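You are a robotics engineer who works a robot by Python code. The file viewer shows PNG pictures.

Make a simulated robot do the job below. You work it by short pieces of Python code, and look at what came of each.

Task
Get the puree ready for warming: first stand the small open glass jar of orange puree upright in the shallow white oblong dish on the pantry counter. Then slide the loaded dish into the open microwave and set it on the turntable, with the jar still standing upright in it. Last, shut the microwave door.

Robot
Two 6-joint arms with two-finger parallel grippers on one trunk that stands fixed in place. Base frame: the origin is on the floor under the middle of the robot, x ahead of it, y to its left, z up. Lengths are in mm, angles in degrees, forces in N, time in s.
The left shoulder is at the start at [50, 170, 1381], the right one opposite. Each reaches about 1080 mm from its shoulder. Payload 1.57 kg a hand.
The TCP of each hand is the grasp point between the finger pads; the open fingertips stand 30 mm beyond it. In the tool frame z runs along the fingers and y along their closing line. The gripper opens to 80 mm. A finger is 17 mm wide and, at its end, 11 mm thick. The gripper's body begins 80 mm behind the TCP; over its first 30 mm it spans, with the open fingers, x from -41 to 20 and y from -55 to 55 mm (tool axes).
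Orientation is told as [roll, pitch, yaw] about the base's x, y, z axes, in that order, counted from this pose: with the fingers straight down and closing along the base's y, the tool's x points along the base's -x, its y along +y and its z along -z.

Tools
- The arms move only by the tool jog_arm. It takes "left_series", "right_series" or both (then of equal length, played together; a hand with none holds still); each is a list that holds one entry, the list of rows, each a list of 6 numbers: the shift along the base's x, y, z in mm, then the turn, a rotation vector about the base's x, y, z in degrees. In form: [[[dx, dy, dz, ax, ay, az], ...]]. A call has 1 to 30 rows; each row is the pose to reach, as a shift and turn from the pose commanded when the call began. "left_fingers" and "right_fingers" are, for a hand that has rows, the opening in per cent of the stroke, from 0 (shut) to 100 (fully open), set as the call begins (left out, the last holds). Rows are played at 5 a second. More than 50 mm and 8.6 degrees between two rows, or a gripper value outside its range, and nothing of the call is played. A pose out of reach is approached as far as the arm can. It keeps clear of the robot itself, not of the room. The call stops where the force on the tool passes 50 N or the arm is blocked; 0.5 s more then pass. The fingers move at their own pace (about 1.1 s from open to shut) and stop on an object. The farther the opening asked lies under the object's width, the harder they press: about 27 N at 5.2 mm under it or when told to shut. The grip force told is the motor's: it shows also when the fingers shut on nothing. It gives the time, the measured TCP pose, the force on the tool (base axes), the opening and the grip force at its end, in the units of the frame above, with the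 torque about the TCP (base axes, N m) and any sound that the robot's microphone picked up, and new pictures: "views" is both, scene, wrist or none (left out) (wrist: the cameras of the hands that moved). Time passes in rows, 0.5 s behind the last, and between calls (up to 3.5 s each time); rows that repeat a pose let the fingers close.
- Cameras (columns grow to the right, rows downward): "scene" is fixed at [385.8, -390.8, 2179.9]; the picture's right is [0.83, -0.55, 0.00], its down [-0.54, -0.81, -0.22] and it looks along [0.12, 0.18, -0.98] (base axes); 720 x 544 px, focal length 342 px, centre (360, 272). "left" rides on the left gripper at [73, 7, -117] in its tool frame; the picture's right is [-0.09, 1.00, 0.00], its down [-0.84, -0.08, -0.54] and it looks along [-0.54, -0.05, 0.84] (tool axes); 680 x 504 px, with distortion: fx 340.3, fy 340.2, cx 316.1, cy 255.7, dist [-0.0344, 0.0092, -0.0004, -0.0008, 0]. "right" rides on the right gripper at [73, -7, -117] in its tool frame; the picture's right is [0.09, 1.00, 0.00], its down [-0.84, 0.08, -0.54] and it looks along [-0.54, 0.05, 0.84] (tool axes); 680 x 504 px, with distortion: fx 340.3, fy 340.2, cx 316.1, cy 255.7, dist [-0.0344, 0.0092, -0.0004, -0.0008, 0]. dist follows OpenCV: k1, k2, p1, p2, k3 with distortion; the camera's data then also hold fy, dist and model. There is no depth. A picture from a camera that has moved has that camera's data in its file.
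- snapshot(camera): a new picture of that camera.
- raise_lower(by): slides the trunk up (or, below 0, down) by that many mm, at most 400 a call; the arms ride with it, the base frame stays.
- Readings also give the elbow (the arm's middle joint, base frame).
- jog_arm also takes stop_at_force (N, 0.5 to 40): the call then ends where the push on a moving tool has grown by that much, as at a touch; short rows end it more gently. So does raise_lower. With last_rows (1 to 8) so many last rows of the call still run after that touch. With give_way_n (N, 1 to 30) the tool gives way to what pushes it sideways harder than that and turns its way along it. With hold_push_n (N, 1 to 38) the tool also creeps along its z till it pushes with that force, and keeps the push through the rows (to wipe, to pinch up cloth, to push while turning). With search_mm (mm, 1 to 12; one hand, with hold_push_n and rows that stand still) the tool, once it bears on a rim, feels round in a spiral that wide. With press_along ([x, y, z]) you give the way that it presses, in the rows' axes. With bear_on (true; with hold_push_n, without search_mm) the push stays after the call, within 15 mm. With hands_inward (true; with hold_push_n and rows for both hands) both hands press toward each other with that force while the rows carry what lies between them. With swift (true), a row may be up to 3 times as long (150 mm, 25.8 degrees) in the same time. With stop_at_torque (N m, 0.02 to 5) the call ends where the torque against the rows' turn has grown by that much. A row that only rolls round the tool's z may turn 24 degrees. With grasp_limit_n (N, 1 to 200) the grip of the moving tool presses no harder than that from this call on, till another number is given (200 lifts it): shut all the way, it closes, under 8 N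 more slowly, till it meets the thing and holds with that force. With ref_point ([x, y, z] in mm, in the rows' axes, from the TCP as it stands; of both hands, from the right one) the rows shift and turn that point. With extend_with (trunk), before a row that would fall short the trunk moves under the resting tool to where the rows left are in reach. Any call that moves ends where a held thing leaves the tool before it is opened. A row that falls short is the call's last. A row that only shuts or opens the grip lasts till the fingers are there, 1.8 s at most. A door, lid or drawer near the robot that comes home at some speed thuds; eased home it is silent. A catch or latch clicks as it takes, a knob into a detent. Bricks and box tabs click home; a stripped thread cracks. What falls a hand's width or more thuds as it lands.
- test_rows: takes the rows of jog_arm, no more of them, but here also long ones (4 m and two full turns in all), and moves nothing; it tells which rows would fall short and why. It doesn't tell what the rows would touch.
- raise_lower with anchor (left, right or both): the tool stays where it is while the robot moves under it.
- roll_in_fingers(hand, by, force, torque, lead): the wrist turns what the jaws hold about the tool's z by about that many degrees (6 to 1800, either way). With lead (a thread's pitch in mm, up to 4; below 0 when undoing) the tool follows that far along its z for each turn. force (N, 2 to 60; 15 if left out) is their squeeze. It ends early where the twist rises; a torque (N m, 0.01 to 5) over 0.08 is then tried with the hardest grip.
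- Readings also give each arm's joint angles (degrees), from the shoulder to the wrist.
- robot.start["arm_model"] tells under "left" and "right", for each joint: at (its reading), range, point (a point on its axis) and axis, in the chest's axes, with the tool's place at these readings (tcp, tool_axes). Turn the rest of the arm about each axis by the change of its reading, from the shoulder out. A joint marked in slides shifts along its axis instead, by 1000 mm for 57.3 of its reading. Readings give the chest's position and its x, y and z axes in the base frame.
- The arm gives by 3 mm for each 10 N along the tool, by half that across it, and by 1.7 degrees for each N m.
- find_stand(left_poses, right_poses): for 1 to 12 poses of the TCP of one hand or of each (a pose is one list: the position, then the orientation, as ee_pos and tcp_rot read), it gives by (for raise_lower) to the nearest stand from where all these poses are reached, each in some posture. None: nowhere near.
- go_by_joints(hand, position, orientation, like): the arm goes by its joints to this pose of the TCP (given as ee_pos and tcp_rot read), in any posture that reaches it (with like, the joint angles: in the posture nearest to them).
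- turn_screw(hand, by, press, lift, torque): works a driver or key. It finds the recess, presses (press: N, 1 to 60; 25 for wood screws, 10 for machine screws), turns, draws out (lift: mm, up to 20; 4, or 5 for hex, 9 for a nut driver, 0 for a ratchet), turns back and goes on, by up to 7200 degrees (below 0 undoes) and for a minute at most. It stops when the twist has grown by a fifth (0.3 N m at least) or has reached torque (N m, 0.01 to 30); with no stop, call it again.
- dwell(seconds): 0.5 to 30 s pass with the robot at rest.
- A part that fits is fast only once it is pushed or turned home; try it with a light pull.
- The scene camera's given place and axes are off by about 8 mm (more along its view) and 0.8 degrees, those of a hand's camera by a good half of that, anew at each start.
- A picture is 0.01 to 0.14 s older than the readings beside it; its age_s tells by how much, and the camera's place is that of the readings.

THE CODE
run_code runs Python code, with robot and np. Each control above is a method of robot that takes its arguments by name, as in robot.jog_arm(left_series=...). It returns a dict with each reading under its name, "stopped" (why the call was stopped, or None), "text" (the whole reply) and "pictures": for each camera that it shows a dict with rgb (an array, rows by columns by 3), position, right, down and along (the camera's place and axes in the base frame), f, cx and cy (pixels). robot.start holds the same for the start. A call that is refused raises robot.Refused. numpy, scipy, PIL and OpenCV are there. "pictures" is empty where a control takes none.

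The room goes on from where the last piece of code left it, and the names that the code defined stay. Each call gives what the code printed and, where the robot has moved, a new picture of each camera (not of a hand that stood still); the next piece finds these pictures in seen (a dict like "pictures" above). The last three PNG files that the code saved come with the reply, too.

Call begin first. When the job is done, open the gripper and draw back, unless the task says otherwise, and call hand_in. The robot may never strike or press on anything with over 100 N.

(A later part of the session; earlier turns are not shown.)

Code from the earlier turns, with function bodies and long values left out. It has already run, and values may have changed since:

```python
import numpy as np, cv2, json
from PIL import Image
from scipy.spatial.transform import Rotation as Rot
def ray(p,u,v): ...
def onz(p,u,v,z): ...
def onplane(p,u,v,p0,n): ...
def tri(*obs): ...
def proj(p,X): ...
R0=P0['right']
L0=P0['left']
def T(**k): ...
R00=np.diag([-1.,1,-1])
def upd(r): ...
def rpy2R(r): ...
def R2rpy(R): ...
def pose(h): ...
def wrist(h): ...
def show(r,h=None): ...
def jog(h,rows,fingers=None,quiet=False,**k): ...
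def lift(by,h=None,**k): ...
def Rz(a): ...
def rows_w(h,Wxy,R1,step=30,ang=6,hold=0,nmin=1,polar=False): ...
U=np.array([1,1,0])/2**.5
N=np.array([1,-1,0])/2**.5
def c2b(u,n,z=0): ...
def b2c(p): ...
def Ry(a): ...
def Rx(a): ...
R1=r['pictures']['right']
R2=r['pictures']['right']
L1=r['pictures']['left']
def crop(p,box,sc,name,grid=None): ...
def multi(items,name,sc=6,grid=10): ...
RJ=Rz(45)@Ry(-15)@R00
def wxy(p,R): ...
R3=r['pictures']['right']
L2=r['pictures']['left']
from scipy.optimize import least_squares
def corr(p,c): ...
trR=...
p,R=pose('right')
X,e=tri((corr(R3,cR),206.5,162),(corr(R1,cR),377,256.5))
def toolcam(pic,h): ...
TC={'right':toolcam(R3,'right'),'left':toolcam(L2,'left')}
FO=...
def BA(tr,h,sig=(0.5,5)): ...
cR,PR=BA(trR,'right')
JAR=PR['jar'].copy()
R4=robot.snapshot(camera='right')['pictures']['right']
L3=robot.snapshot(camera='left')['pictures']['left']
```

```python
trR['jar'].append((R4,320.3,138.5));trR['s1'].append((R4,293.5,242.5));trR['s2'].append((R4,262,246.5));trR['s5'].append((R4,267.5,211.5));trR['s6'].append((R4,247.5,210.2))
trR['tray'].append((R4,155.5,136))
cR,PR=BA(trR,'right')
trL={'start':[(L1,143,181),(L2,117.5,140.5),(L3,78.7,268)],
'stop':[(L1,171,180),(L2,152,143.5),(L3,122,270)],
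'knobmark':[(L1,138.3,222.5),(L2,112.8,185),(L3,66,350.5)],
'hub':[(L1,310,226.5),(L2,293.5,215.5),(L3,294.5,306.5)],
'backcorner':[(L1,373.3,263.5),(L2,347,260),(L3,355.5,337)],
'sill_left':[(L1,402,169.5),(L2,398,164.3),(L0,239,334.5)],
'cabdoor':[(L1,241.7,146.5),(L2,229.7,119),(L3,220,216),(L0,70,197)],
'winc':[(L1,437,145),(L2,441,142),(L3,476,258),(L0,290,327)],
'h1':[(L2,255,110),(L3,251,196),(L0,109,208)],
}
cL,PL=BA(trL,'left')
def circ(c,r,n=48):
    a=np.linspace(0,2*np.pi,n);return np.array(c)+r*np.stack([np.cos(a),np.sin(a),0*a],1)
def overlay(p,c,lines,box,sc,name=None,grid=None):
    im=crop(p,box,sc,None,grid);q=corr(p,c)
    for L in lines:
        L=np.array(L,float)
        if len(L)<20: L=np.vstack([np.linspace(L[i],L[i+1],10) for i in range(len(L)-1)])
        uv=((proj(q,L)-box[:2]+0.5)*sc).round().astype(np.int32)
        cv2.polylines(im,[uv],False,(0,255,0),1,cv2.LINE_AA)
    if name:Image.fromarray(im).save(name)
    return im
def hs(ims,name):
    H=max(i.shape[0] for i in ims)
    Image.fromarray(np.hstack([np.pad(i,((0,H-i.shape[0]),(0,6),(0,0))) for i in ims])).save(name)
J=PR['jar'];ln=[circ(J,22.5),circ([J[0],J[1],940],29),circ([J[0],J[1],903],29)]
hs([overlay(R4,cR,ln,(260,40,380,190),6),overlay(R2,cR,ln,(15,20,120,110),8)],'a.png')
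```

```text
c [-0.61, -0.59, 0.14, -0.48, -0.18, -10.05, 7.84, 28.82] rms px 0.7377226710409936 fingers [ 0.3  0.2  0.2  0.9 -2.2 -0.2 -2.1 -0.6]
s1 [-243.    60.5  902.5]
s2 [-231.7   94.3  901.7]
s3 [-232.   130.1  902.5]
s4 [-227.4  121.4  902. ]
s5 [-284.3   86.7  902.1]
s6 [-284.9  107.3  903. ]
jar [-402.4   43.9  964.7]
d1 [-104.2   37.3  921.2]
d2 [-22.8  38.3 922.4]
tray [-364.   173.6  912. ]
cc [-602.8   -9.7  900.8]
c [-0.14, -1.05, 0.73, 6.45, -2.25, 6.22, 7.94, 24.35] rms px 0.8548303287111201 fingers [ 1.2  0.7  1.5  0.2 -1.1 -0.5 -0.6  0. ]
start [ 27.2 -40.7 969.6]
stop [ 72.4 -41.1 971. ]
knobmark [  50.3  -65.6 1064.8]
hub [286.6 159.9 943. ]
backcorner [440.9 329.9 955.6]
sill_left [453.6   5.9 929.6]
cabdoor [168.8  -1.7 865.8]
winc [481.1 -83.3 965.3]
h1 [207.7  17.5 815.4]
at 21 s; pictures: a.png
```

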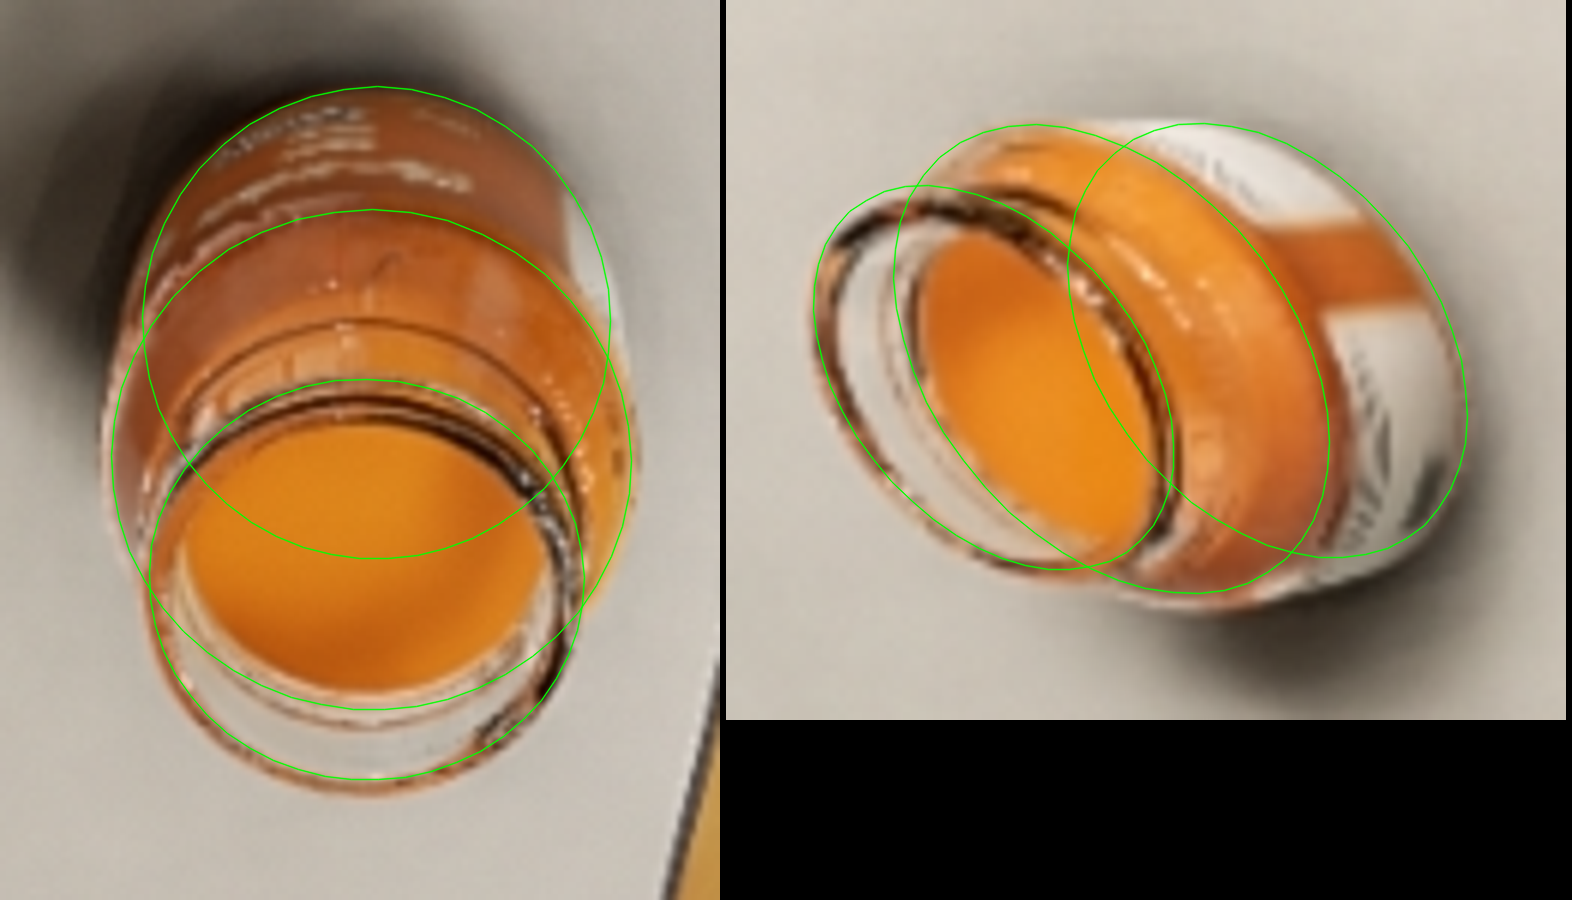

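```python
G=np.array([J[0],J[1],929.])-18*RJ[:,2]
print(G)
r=jog('right',rows_w('right',wxy(G,RJ),RJ))
lift(1000-pose('right')[0][2],'right')
R5=robot.snapshot(camera='right')['pictures']['right']
ln=[circ(J,22.5),circ([J[0],J[1],940],30),circ([J[0],J[1],904],30)]
overlay(R5,cR,ln,(200,80,440,280),4,'a.png',10)
r=lift(G[2]-pose('right')[0][2],'right',stop_at_force=4)
```

```text
[ 344.2 -771.9  946.4]
t 21.8 stopped None chest z 1269.5
  right [343.3, -772.7, 1056.7] [0.2, -15.2, 44.9] F [0.0, 0.6, -0.1] M [0.01, 0.03, -0.03] w 80.0 g 0.1 q [68.5, 0.0, 8.8, 7.8, 13.9, -96.1, -112.7]
t 23.0 stopped None chest z 1214.5
  right [344.1, -771.6, 1001.1] [0.1, -15.2, 45.0] F [-0.7, -0.2, 0.9] M [0.0, 0.01, -0.01] w 80.0 g 0.0 q [68.4, 0.0, 8.8, 7.8, 13.9, -96.1, -112.7]
t 26.9 stopped None chest z 1159.7
  right [343.3, -772.0, 946.3] [0.3, -15.3, 45.1] F [0.3, -0.1, -0.4] M [0.02, 0.01, -0.01] w 80.0 g 0.0 q [68.5, 0.0, 8.8, 7.8, 14.0, -96.1, -112.7]
at 27 s; pictures: scene, right, left, a.png
```

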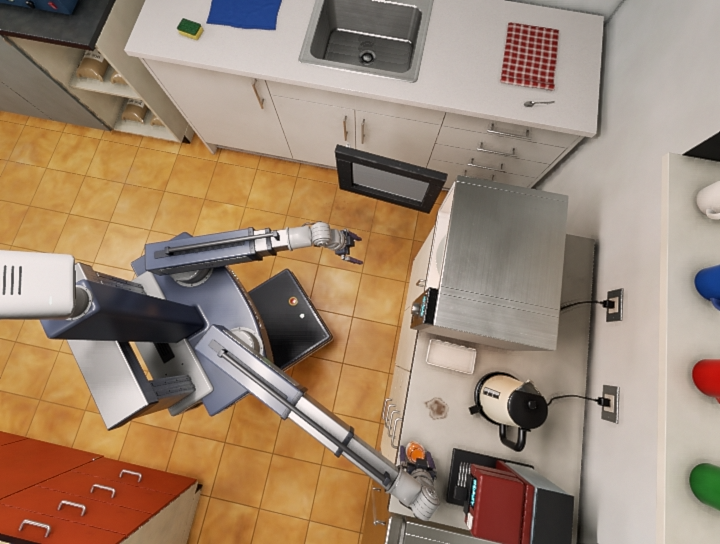

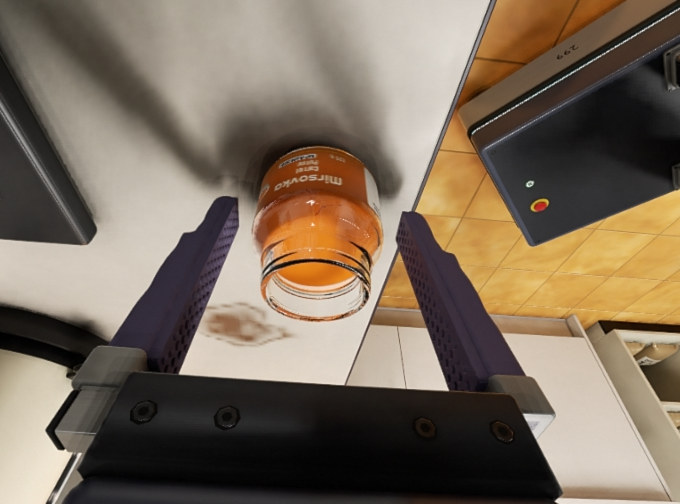

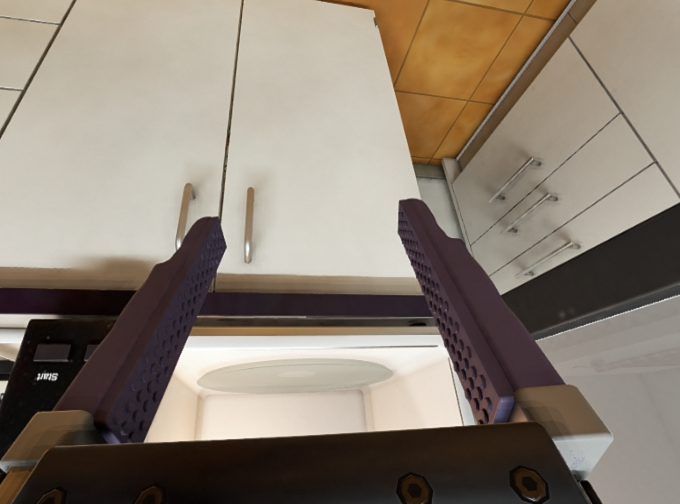

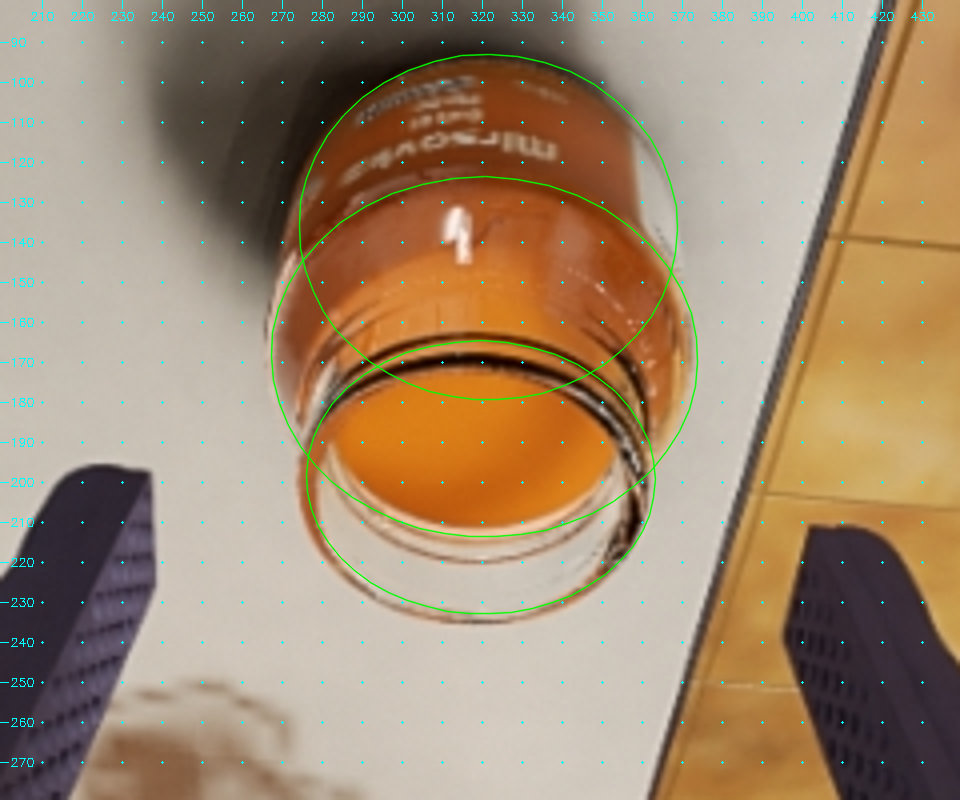

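```python
R6=seen['right'];L4=seen['left']
overlay(R6,cR,ln,(200,120,440,340),4,'a.png',10)
d=(1.0*U+0.7*N)
r=jog('right',[[d[0],d[1],0,0,0,0]]*2)
r=jog('right',[[0]*6]*7,fingers=0,grasp_limit_n=18)
GP=pose('right');print(b2c(GP[0]))
r=lift(25,'right',stop_at_force=15)
r=upd(robot.dwell(seconds=1));show(r,'right')
```

```text
t 27.3 stopped None chest z 1159.8
  right [344.7, -772.2, 946.6] [0.3, -15.3, 45.0] F [-0.5, -0.1, -0.4] M [-0.02, -0.02, 0.02] w 80.0 g 0.0 q [68.3, 0.0, 8.8, 7.8, 13.9, -96.0, -112.6]
t 30.1 stopped None chest z 1159.8
  right [344.5, -772.5, 946.6] [-0.1, -15.0, 45.0] F [1.5, -1.2, 2.6] M [-0.01, 0.02, -0.01] w 59.8 g 16.5 q [68.4, 0.0, 8.8, 7.8, 14.0, -95.8, -112.7]
[-407.3   44.5  946.6]
t 32.5 stopped None chest z 1183.8
  right [345.3, -771.0, 970.8] [-0.2, -15.2, 45.2] F [0.3, 0.1, -1.9] M [0.06, -0.03, 0.0] w 59.8 g 16.1 q [68.4, 0.0, 8.8, 7.8, 14.1, -95.8, -112.7]
t 33.5 stopped None chest z 1183.8
  right [345.4, -770.9, 970.8] [-0.2, -15.2, 45.2] F [-0.7, -0.1, -1.6] M [-0.01, -0.04, 0.0] w 59.8 g 16.0 q [68.4, 0.0, 8.8, 7.8, 14.1, -95.8, -112.7]
at 33 s; pictures: scene, right, left, a.png
```

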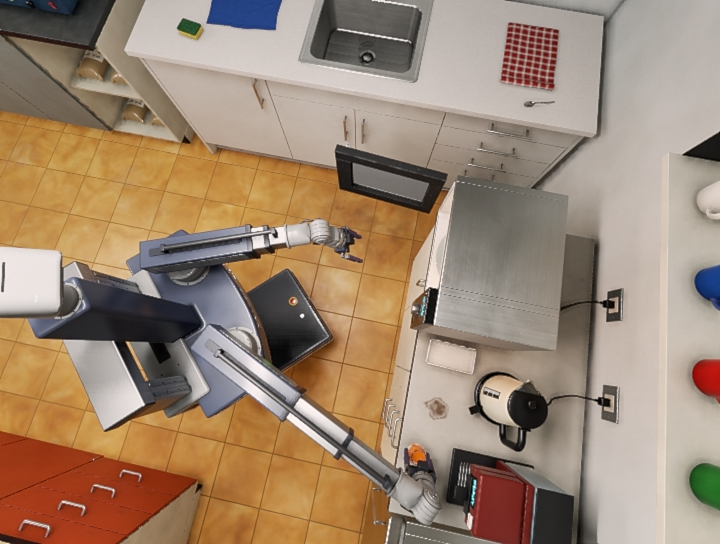

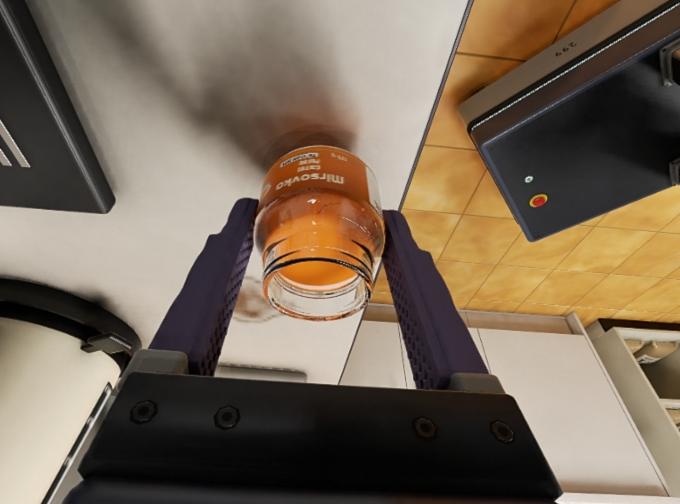

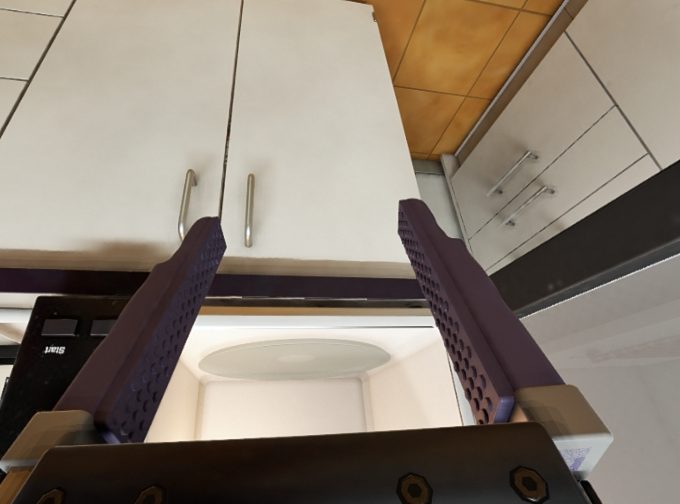

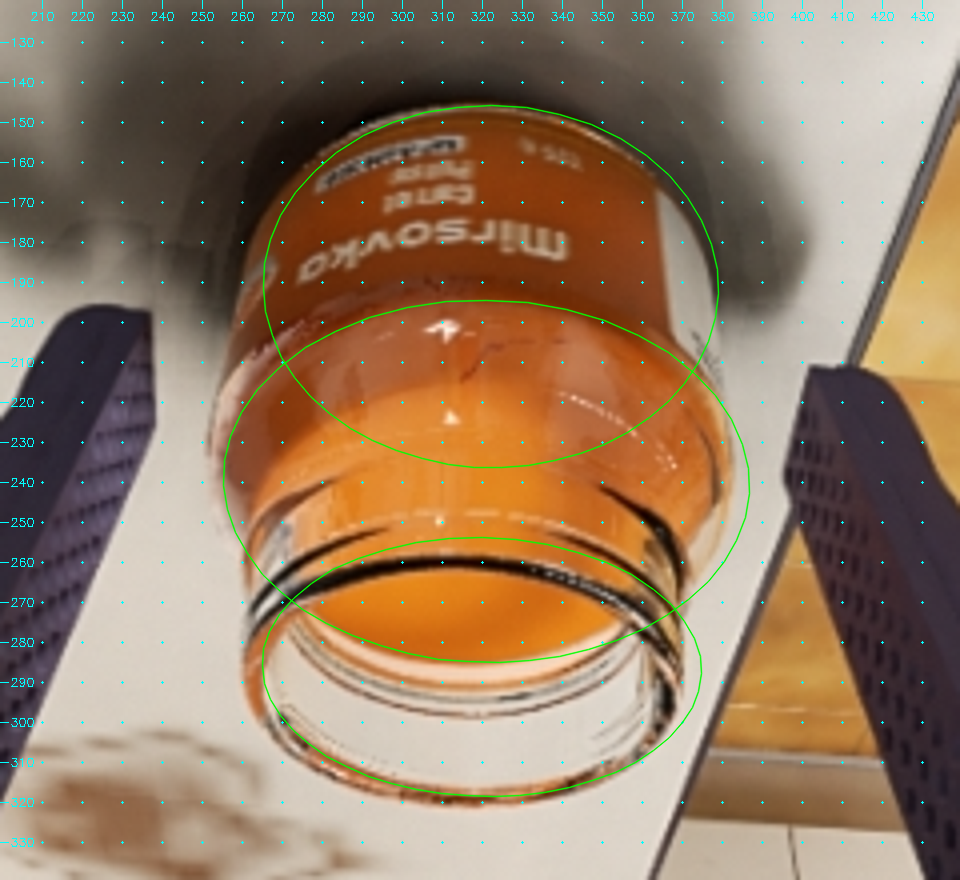

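```python
print('R2',b2c([onz(corr(R2,cR),u,v,921.5) for u,v in [(324.7,90),(311,200),(399,97),(373,207),(340,77),(385,84.5),(320,209.5),(365,214.3)]]).round(1).tolist())
print('R1',b2c([onz(corr(R1,cR),u,v,921.5) for u,v in [(482.5,161),(447.5,249),(546.5,168),(501,257),(460,260),(493,263.5)]]).round(1).tolist())
print('mw side',b2c([onz(corr(R2,cR),u,v,912) for u,v in [(419,70),(385,224),(427,44)]]), b2c(onz(corr(R2,cR),585,57,1195)))
print('kettle base',b2c([onz(corr(R2,cR),u,v,915) for u,v in [(245,215),(265,211),(290,216),(315,240),(324,270)]]))
lift(35,'right')
r=jog('right',rows_w('right',wxy(c2b(-170,85),RJ),RJ,step=18,hold=1),views='wrist');R7=r['pictures']['right']
def rect(u0,u1,n0,n1,z): return [c2b(u0,n0,z),c2b(u1,n0,z),c2b(u1,n1,z),c2b(u0,n1,z),c2b(u0,n0,z)]
overlay(R7,cR,[rect(-108,-21,33,200,921.5)],(100,150,500,450),3,'a.png',20)
```

```text
R2 [[-107.6, 48.0, 921.5], [-113.0, 190.9, 921.5], [-18.1, 47.6, 921.5], [-24.1, 193.7, 921.5], [-91.2, 32.6, 921.5], [-37.4, 35.7, 921.5], [-99.1, 204.5, 921.5], [-33.6, 206.1, 921.5]]
R1 [[-107.3, 44.5, 921.5], [-113.3, 184.1, 921.5], [-17.0, 45.6, 921.5], [-24.0, 191.2, 921.5], [-87.3, 202.5, 921.5], [-32.1, 204.5, 921.5]]
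mw side [[  1.3  17.5 912. ]
 [  0.7 224.  912. ]
 [  4.   -9.3 912. ]] [  -1.6  -10.5 1195. ]
kettle base [[-208.1  226.4  915. ]
 [-178.7  217.2  915. ]
 [-141.9  222.1  915. ]
 [-101.8  259.7  915. ]
 [ -82.4  315.   915. ]]
t 34.6 stopped None chest z 1219.1
  right [344.2, -772.2, 1005.5] [-0.2, -15.2, 45.2] F [-0.3, 1.1, -1.6] M [0.02, -0.01, 0.01] w 59.8 g 16.1 q [68.4, 0.0, 8.8, 7.8, 14.0, -95.8, -112.7]
t 37.9 stopped None chest z 1219.2
  right [541.6, -632.5, 1006.3] [0.5, -15.1, 44.9] F [-1.0, 0.4, -1.9] M [0.03, -0.01, -0.01] w 59.8 g 15.8 q [48.0, 0.0, 8.4, 7.4, 15.0, -91.1, -92.8]
at 38 s; pictures: scene, right, left, a.png
```

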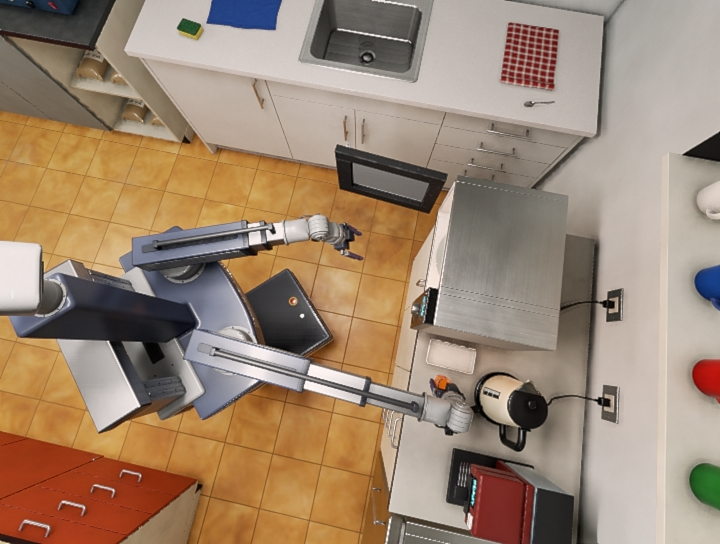

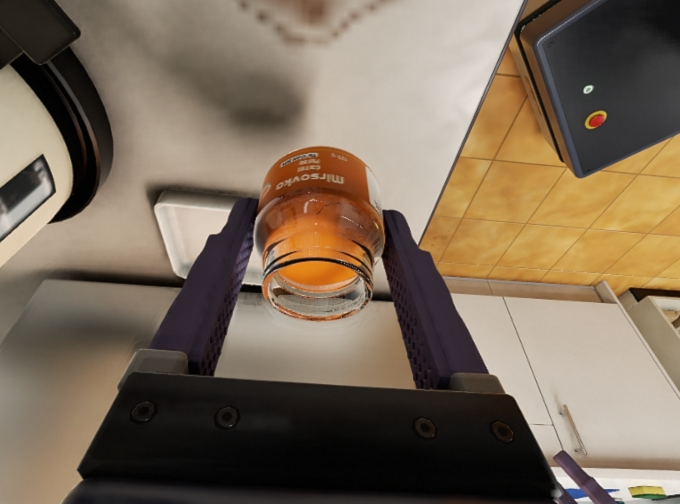

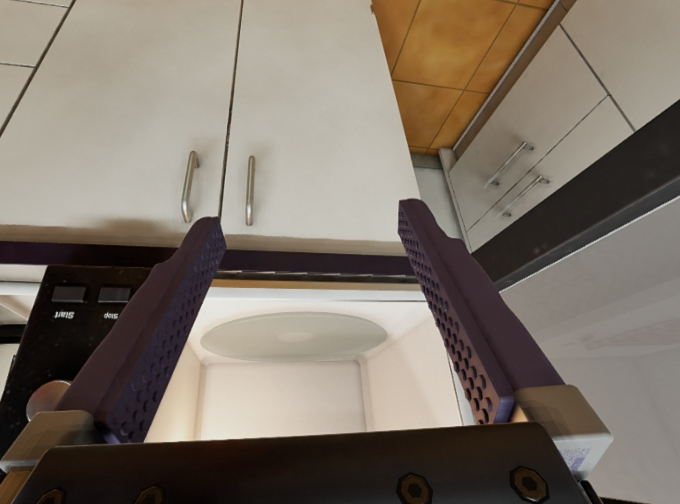

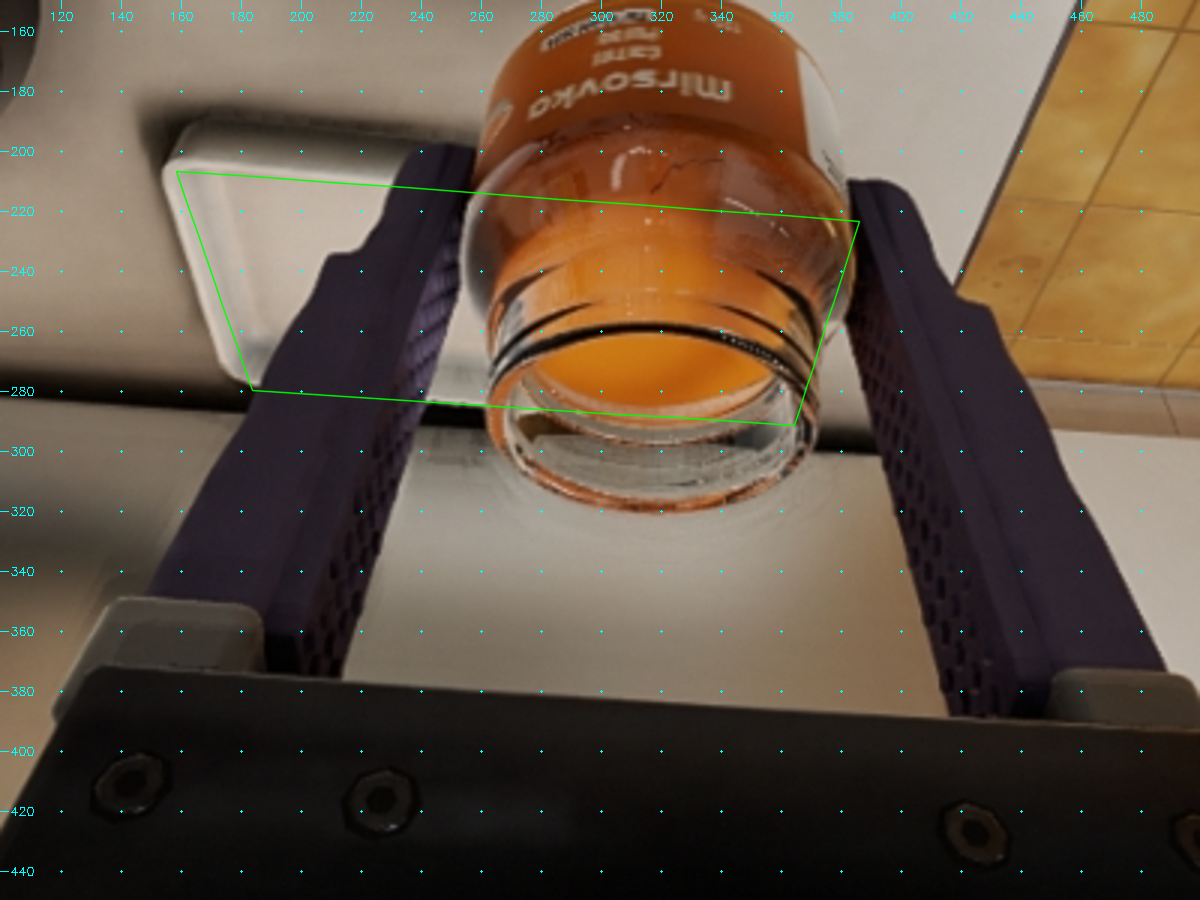

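```python
r=jog('right',rows_w('right',wxy(c2b(-70.5,137),RJ),RJ,step=12,hold=1),views='wrist',stop_at_force=8);R8=r['pictures']['right']
print(b2c(pose('right')[0]))
def dishpoly(c,ang,z,w=90,l=171):
    a=np.radians(ang);e=np.array([np.sin(a),np.cos(a)]);f=np.array([np.cos(a),-np.sin(a)])
    return [c2b(*(np.array(c)+sx*w/2*f+sy*l/2*e),z) for sx,sy in((-1,-1),(1,-1),(1,1),(-1,1),(-1,-1))]
overlay(R8,cR,[dishpoly((-65.7,119.7),-2.3,921.5),circ(c2b(-65,137,905),30)],(150,40,550,340),3,'a.png',20)
```

```text
t 42.7 stopped None chest z 1219.5
  right [648.1, -599.9, 1005.4] [0.0, -14.8, 45.0] F [-0.6, -0.8, -2.0] M [-0.01, 0.02, 0.03] w 59.8 g 16.1 q [40.0, 0.0, 9.9, 9.0, 14.7, -88.6, -85.2]
[ -70.6  137.2 1005.4]
at 43 s; pictures: scene, right, a.png
```

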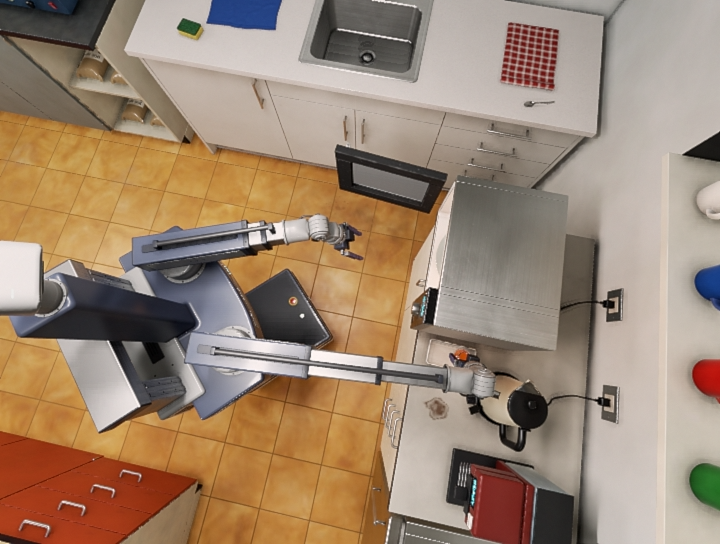

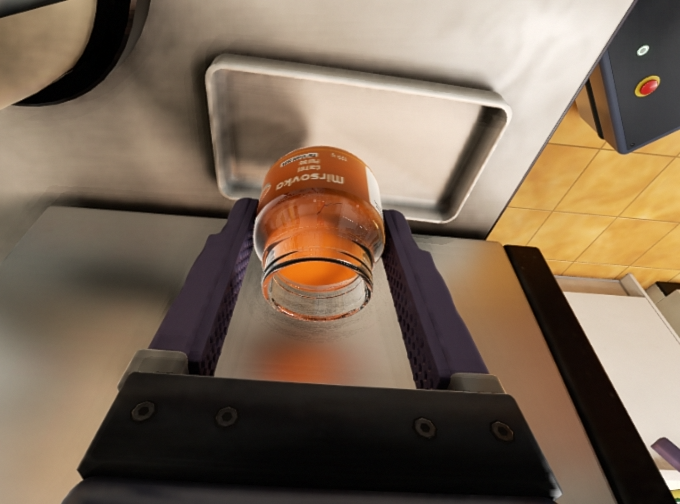

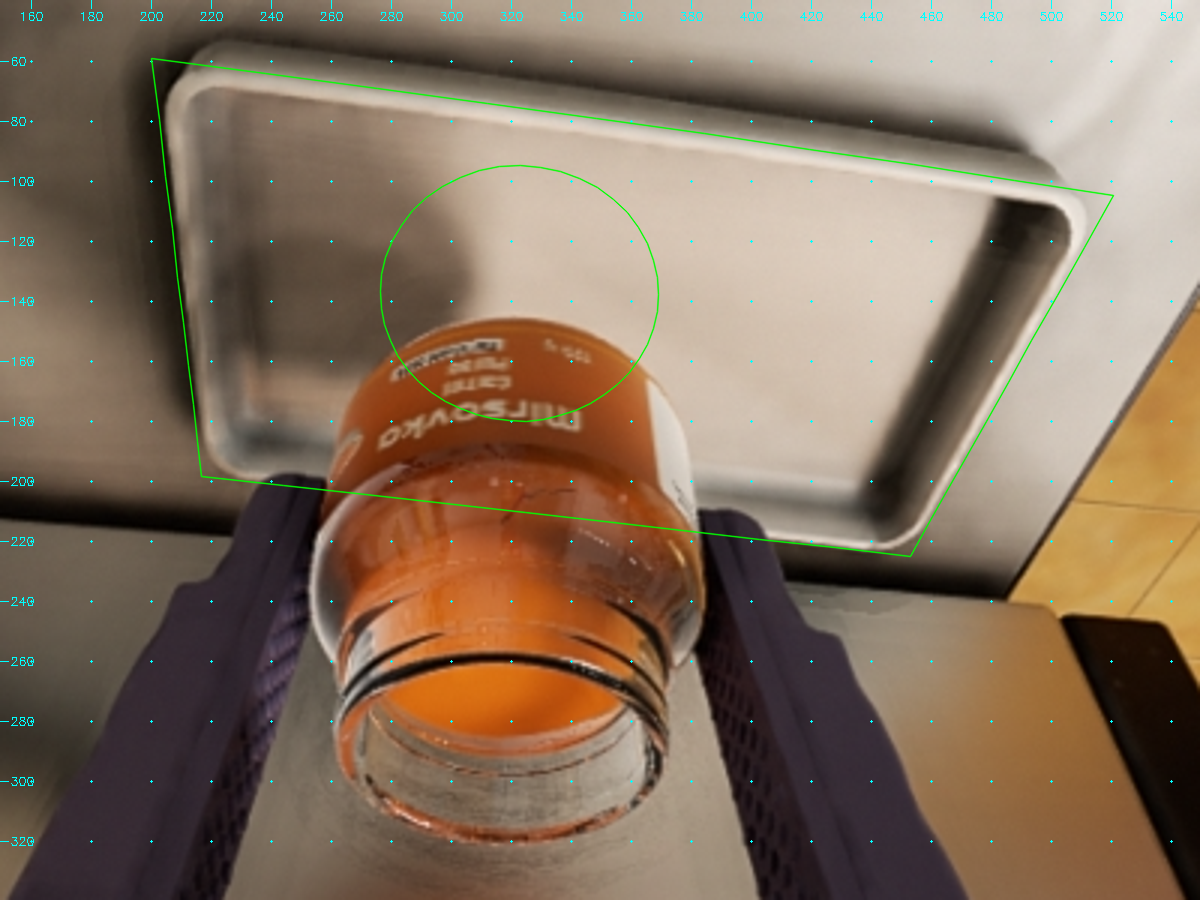

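```python
r=lift(957-pose('right')[0][2],'right',stop_at_force=4)
for i in range(6):
    r=lift(-2,'right',stop_at_force=3)
    r=upd(robot.dwell(seconds=0.5));print('   mean F',r['right_ft_force'],r['right_ee_pos'])
    if r['right_ft_force'][2]>-0.3: break
```

```text
t 46.3 stopped None chest z 1172.0
  right [649.2, -600.4, 957.9] [-0.1, -14.7, 45.0] F [-0.4, -0.3, -1.9] M [-0.03, 0.05, 0.03] w 59.8 g 16.3 q [40.0, 0.0, 9.9, 9.0, 14.7, -88.6, -85.1]
t 47.0 stopped None chest z 1168.7
  right [648.1, -600.4, 956.0] [-0.1, -14.7, 44.9] F [-1.3, -0.3, -2.5] M [-0.04, 0.03, 0.01] w 59.8 g 16.7 q [40.0, 0.0, 9.8, 9.0, 14.7, -88.6, -85.2]
   mean F [0.3, 0.1, -2.2] [648.0, -600.4, 956.2]
t 48.4 stopped None chest z 1167.4
  right [649.3, -599.6, 952.4] [-0.1, -14.7, 44.9] F [0.6, -0.4, -2.2] M [0.0, 0.01, 0.01] w 59.8 g 16.2 q [40.0, 0.0, 9.8, 9.0, 14.7, -88.6, -85.2]
   mean F [1.1, 0.9, -2.1] [649.2, -599.6, 952.6]
t 49.6 stopped None chest z 1164.7
  right [649.5, -598.8, 949.7] [-0.1, -14.7, 44.9] F [0.3, -0.2, -2.9] M [0.01, 0.04, 0.01] w 59.8 g 15.9 q [40.0, 0.0, 9.8, 8.9, 14.7, -88.6, -85.1]
   mean F [0.1, 0.0, -1.7] [649.6, -598.8, 949.9]
t 51.2 stopped the force on the tool changed by as much as was asked; the commanded pose is now the measured one chest z 1164.4
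  right [649.1, -599.1, 949.2] [-0.1, -14.7, 44.9] F [0.3, -1.1, -1.3] M [0.04, 0.05, 0.01] w 59.8 g 15.7 q [40.0, 0.0, 9.8, 8.9, 14.7, -88.6, -85.2]
   mean F [0.2, 0.0, -1.8] [649.1, -599.1, 949.2]
t 52.6 stopped the force on the tool changed by as much as was asked; the commanded pose is now the measured one chest z 1164.5
  right [647.2, -600.0, 949.5] [-0.1, -14.7, 44.9] F [0.2, 0.0, -2.1] M [-0.02, 0.02, -0.02] w 59.5 g 15.6 q [40.1, 0.0, 9.8, 8.9, 14.7, -88.6, -85.2]
   mean F [0.9, -0.1, -2.3] [647.4, -599.6, 949.6]
t 54.0 stopped the force on the tool changed by as much as was asked; the commanded pose is now the measured one chest z 1164.4
  right [646.3, -599.6, 950.3] [-0.1, -14.7, 44.9] F [-0.3, -0.4, -1.0] M [-0.02, 0.02, 0.0] w 59.5 g 15.6 q [40.0, 0.0, 9.8, 8.9, 14.7, -88.6, -85.2]
   mean F [0.9, 0.9, -2.5] [646.0, -600.0, 950.3]
at 55 s; pictures: scene, right, left
```

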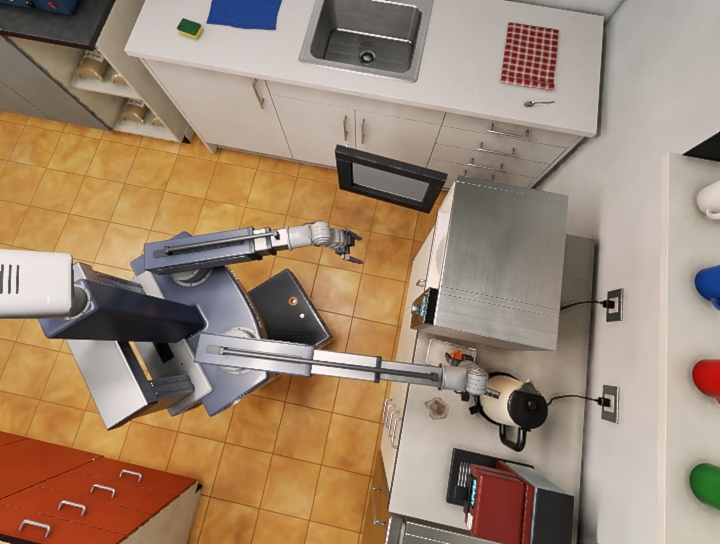

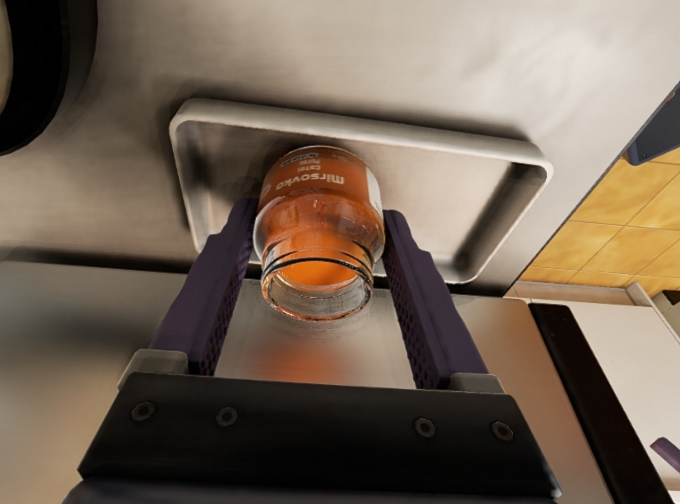

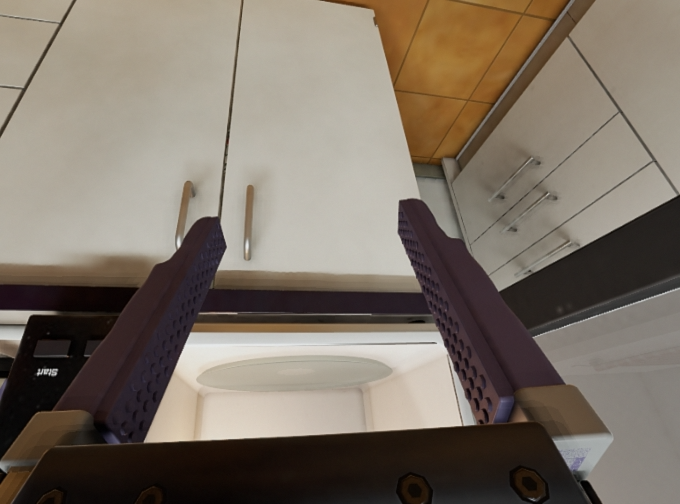

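```python
r=lift(-1.2,'right')
r=upd(robot.dwell(seconds=0.7));show(r,'right')
```

```text
t 55.3 stopped None chest z 1163.5
  right [645.9, -599.8, 950.1] [0.0, -14.8, 44.9] F [0.4, -0.9, 4.1] M [0.04, -0.02, 0.02] w 59.5 g 16.0 q [40.1, 0.0, 9.8, 8.9, 14.8, -88.6, -85.2]
t 56.0 stopped None chest z 1163.5
  right [645.9, -599.7, 950.1] [0.0, -14.8, 44.9] F [0.2, -1.9, 3.5] M [0.06, -0.05, 0.0] w 59.5 g 16.1 q [40.1, 0.0, 9.8, 8.9, 14.8, -88.6, -85.2]
at 56 s; pictures: scene
```

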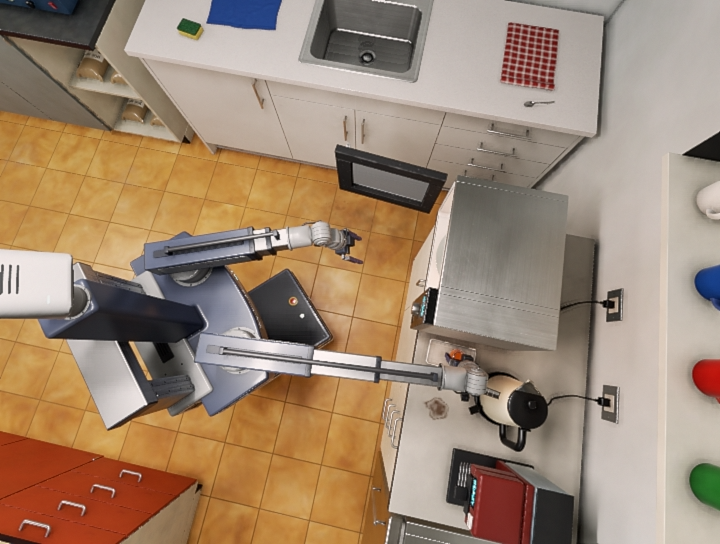

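```python
r=jog('right',[[0]*6]*5,fingers=95,views='wrist');R9=r['pictures']['right']
r=lift(70,'right',stop_at_force=5)
R10=robot.snapshot(camera='right')['pictures']['right']
JD=c2b(-66,136,968)
overlay(R10,cR,[dishpoly((-65.7,119.7),-2.3,921.5),circ(JD,22.5),circ(c2b(-66,136,907),30)],(150,20,550,300),3,'a.png',20)
```

```text
t 58.0 stopped None chest z 1163.5
  right [646.1, -599.9, 949.8] [0.1, -14.8, 44.9] F [0.5, -0.5, 0.3] M [-0.02, 0.0, -0.01] w 76.0 g 0.1 q [40.1, 0.0, 9.8, 8.9, 14.8, -88.6, -85.2]
t 63.1 stopped None chest z 1233.3
  right [648.5, -599.9, 1018.9] [0.1, -14.8, 44.9] F [0.4, 0.7, 0.5] M [-0.02, -0.03, 0.03] w 76.0 g 0.1 q [40.1, 0.0, 9.8, 9.0, 14.8, -88.6, -85.2]
at 63 s; pictures: scene, right, left, a.png
```

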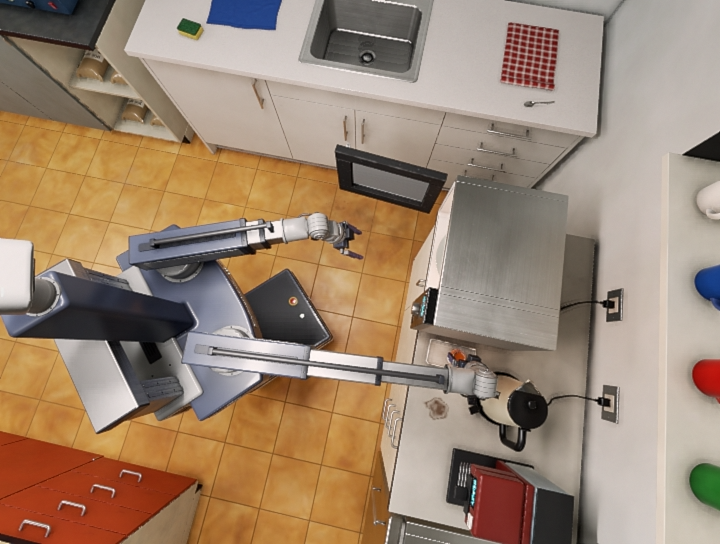

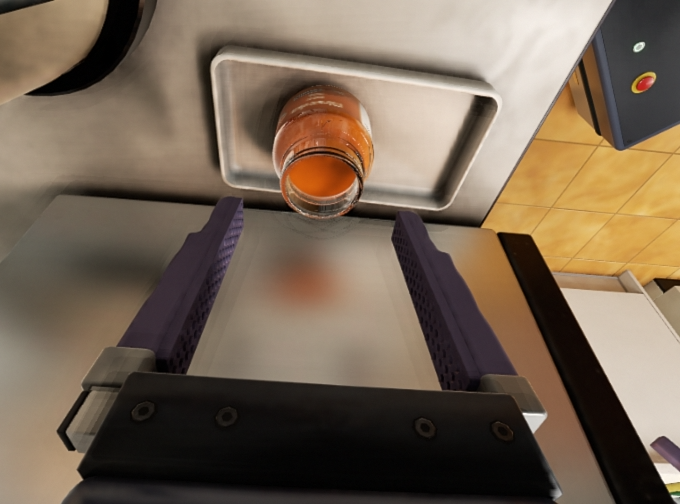

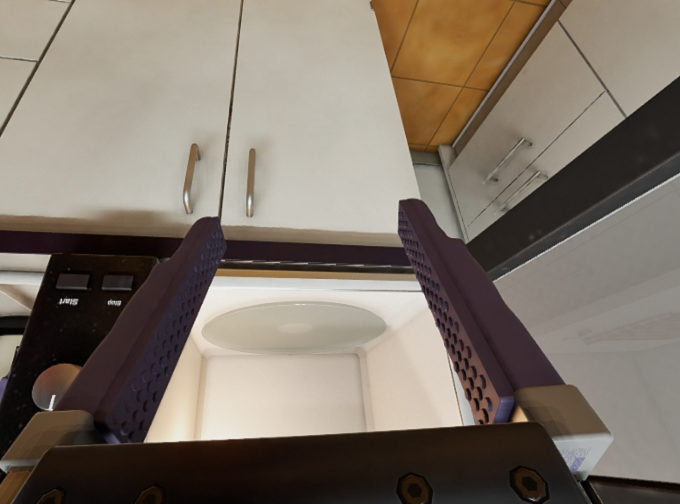

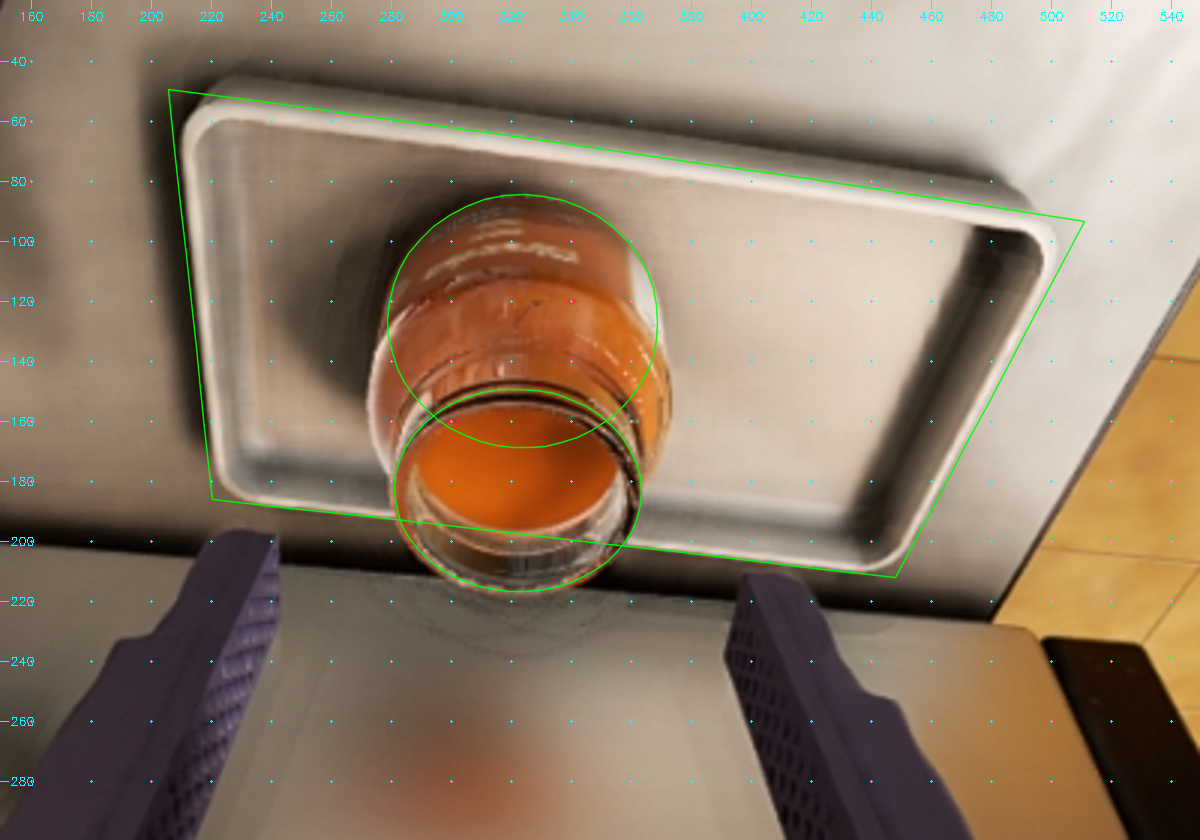

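```python
def RT(a,th):
    "tool pointing a deg left of N, th deg below level, camera on top"
    az=np.radians(a-45);t=np.radians(th)
    z=np.array([np.cos(t)*np.cos(az),np.cos(t)*np.sin(az),-np.sin(t)]);x=np.array([np.sin(t)*np.cos(az),np.sin(t)*np.sin(az),np.cos(t)])
    return np.stack([x,np.cross(z,x),z],1)
lift(40,'right')
r=jog('right',rows_w('right',c2b(-130,-140),RJ))
r=jog('right',rows_w('right',c2b(-130,-140),RT(-20,90)))
rows=rows_w('right',c2b(-130,-140),RT(-8,25))
T(right_series=[rows])
```

```text
t 64.2 stopped None chest z 1273.7
  right [646.7, -599.4, 1059.1] [0.1, -14.8, 44.9] F [0.3, 0.3, 0.2] M [0.01, 0.01, 0.0] w 76.0 g 0.1 q [40.1, 0.0, 9.8, 8.9, 14.8, -88.6, -85.2]
t 67.0 stopped None chest z 1273.7
  right [451.1, -406.8, 1059.2] [0.0, -14.9, 44.9] F [0.0, 0.1, 0.4] M [0.03, 0.01, 0.0] w 76.0 g 0.1 q [37.4, 0.0, 1.9, 1.1, 14.8, -87.9, -82.6]
t 69.8 stopped None chest z 1273.7
  right [409.1, -444.5, 1054.0] [-0.1, -0.4, 115.1] F [-0.1, -0.5, -0.1] M [-0.01, -0.02, 0.01] w 76.0 g 0.0 q [37.5, 0.0, 1.9, 1.1, 0.2, -90.1, -152.6]
every row is in reach
at 70 s; pictures: scene, right, left
```

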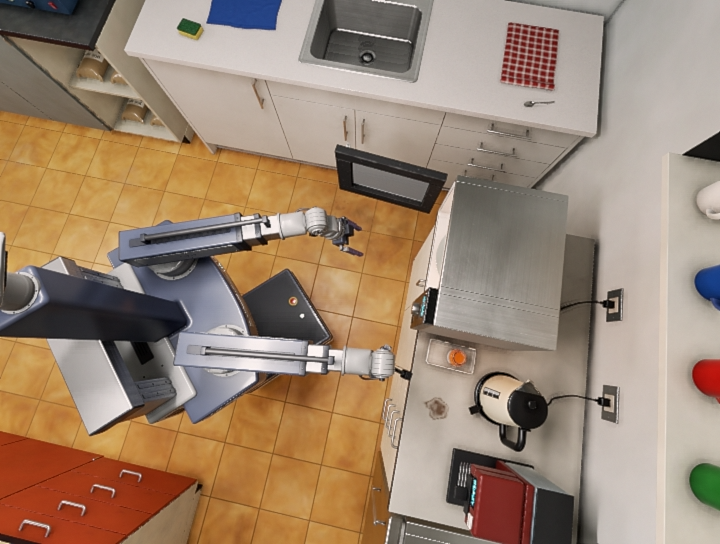

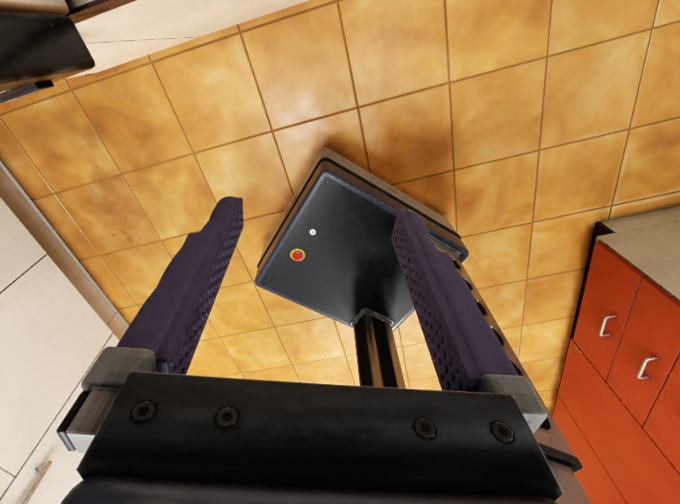

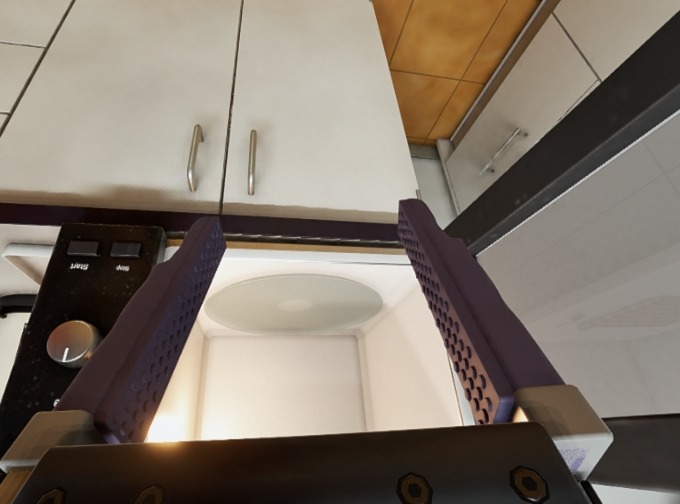

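```python
r=jog('right',rows,views='wrist');R11=r['pictures']['right']
r=jog('left',rows_w('left',(480,-20),Rz(-85)@Ry(-55)@R00),views='wrist');L5=r['pictures']['left']
p,R=pose('right')
ln=[[p+R@np.array(v) for v in [(0,0,30),(0,0,-220)]]]
for zz in (0,-80,-110,-150,-220): ln.append([p+R@np.array(v) for v in [(-50,0,zz),(100,0,zz)]])
ln.append([p+R@np.array(v) for v in [(-50,0,0),(-50,0,-220)]]);ln.append([p+R@np.array(v) for v in [(100,0,0),(100,0,-220)]])
overlay(L5,cL,ln,(150,150,520,430),4,'a.png',20)
```

```text
t 72.8 stopped None chest z 1273.7
  right [530.4, -604.8, 1180.1] [0.0, 65.4, 126.9] F [-0.9, -0.6, -0.2] M [0.0, 0.02, 0.02] w 76.0 g 0.0 q [37.3, 0.0, 1.9, 1.1, -30.6, -29.1, -146.0]
t 75.7 stopped None chest z 1273.7
  left [495.5, -199.3, 1146.1] [-0.4, -54.9, -84.4] F [-1.3, -0.6, -0.2] M [0.01, -0.04, -0.01] w 79.9 g 0.1 q [-23.7, 0.0, 1.9, 2.0, 51.4, -66.8, -72.2]
at 76 s; pictures: scene, right, left, a.png
```

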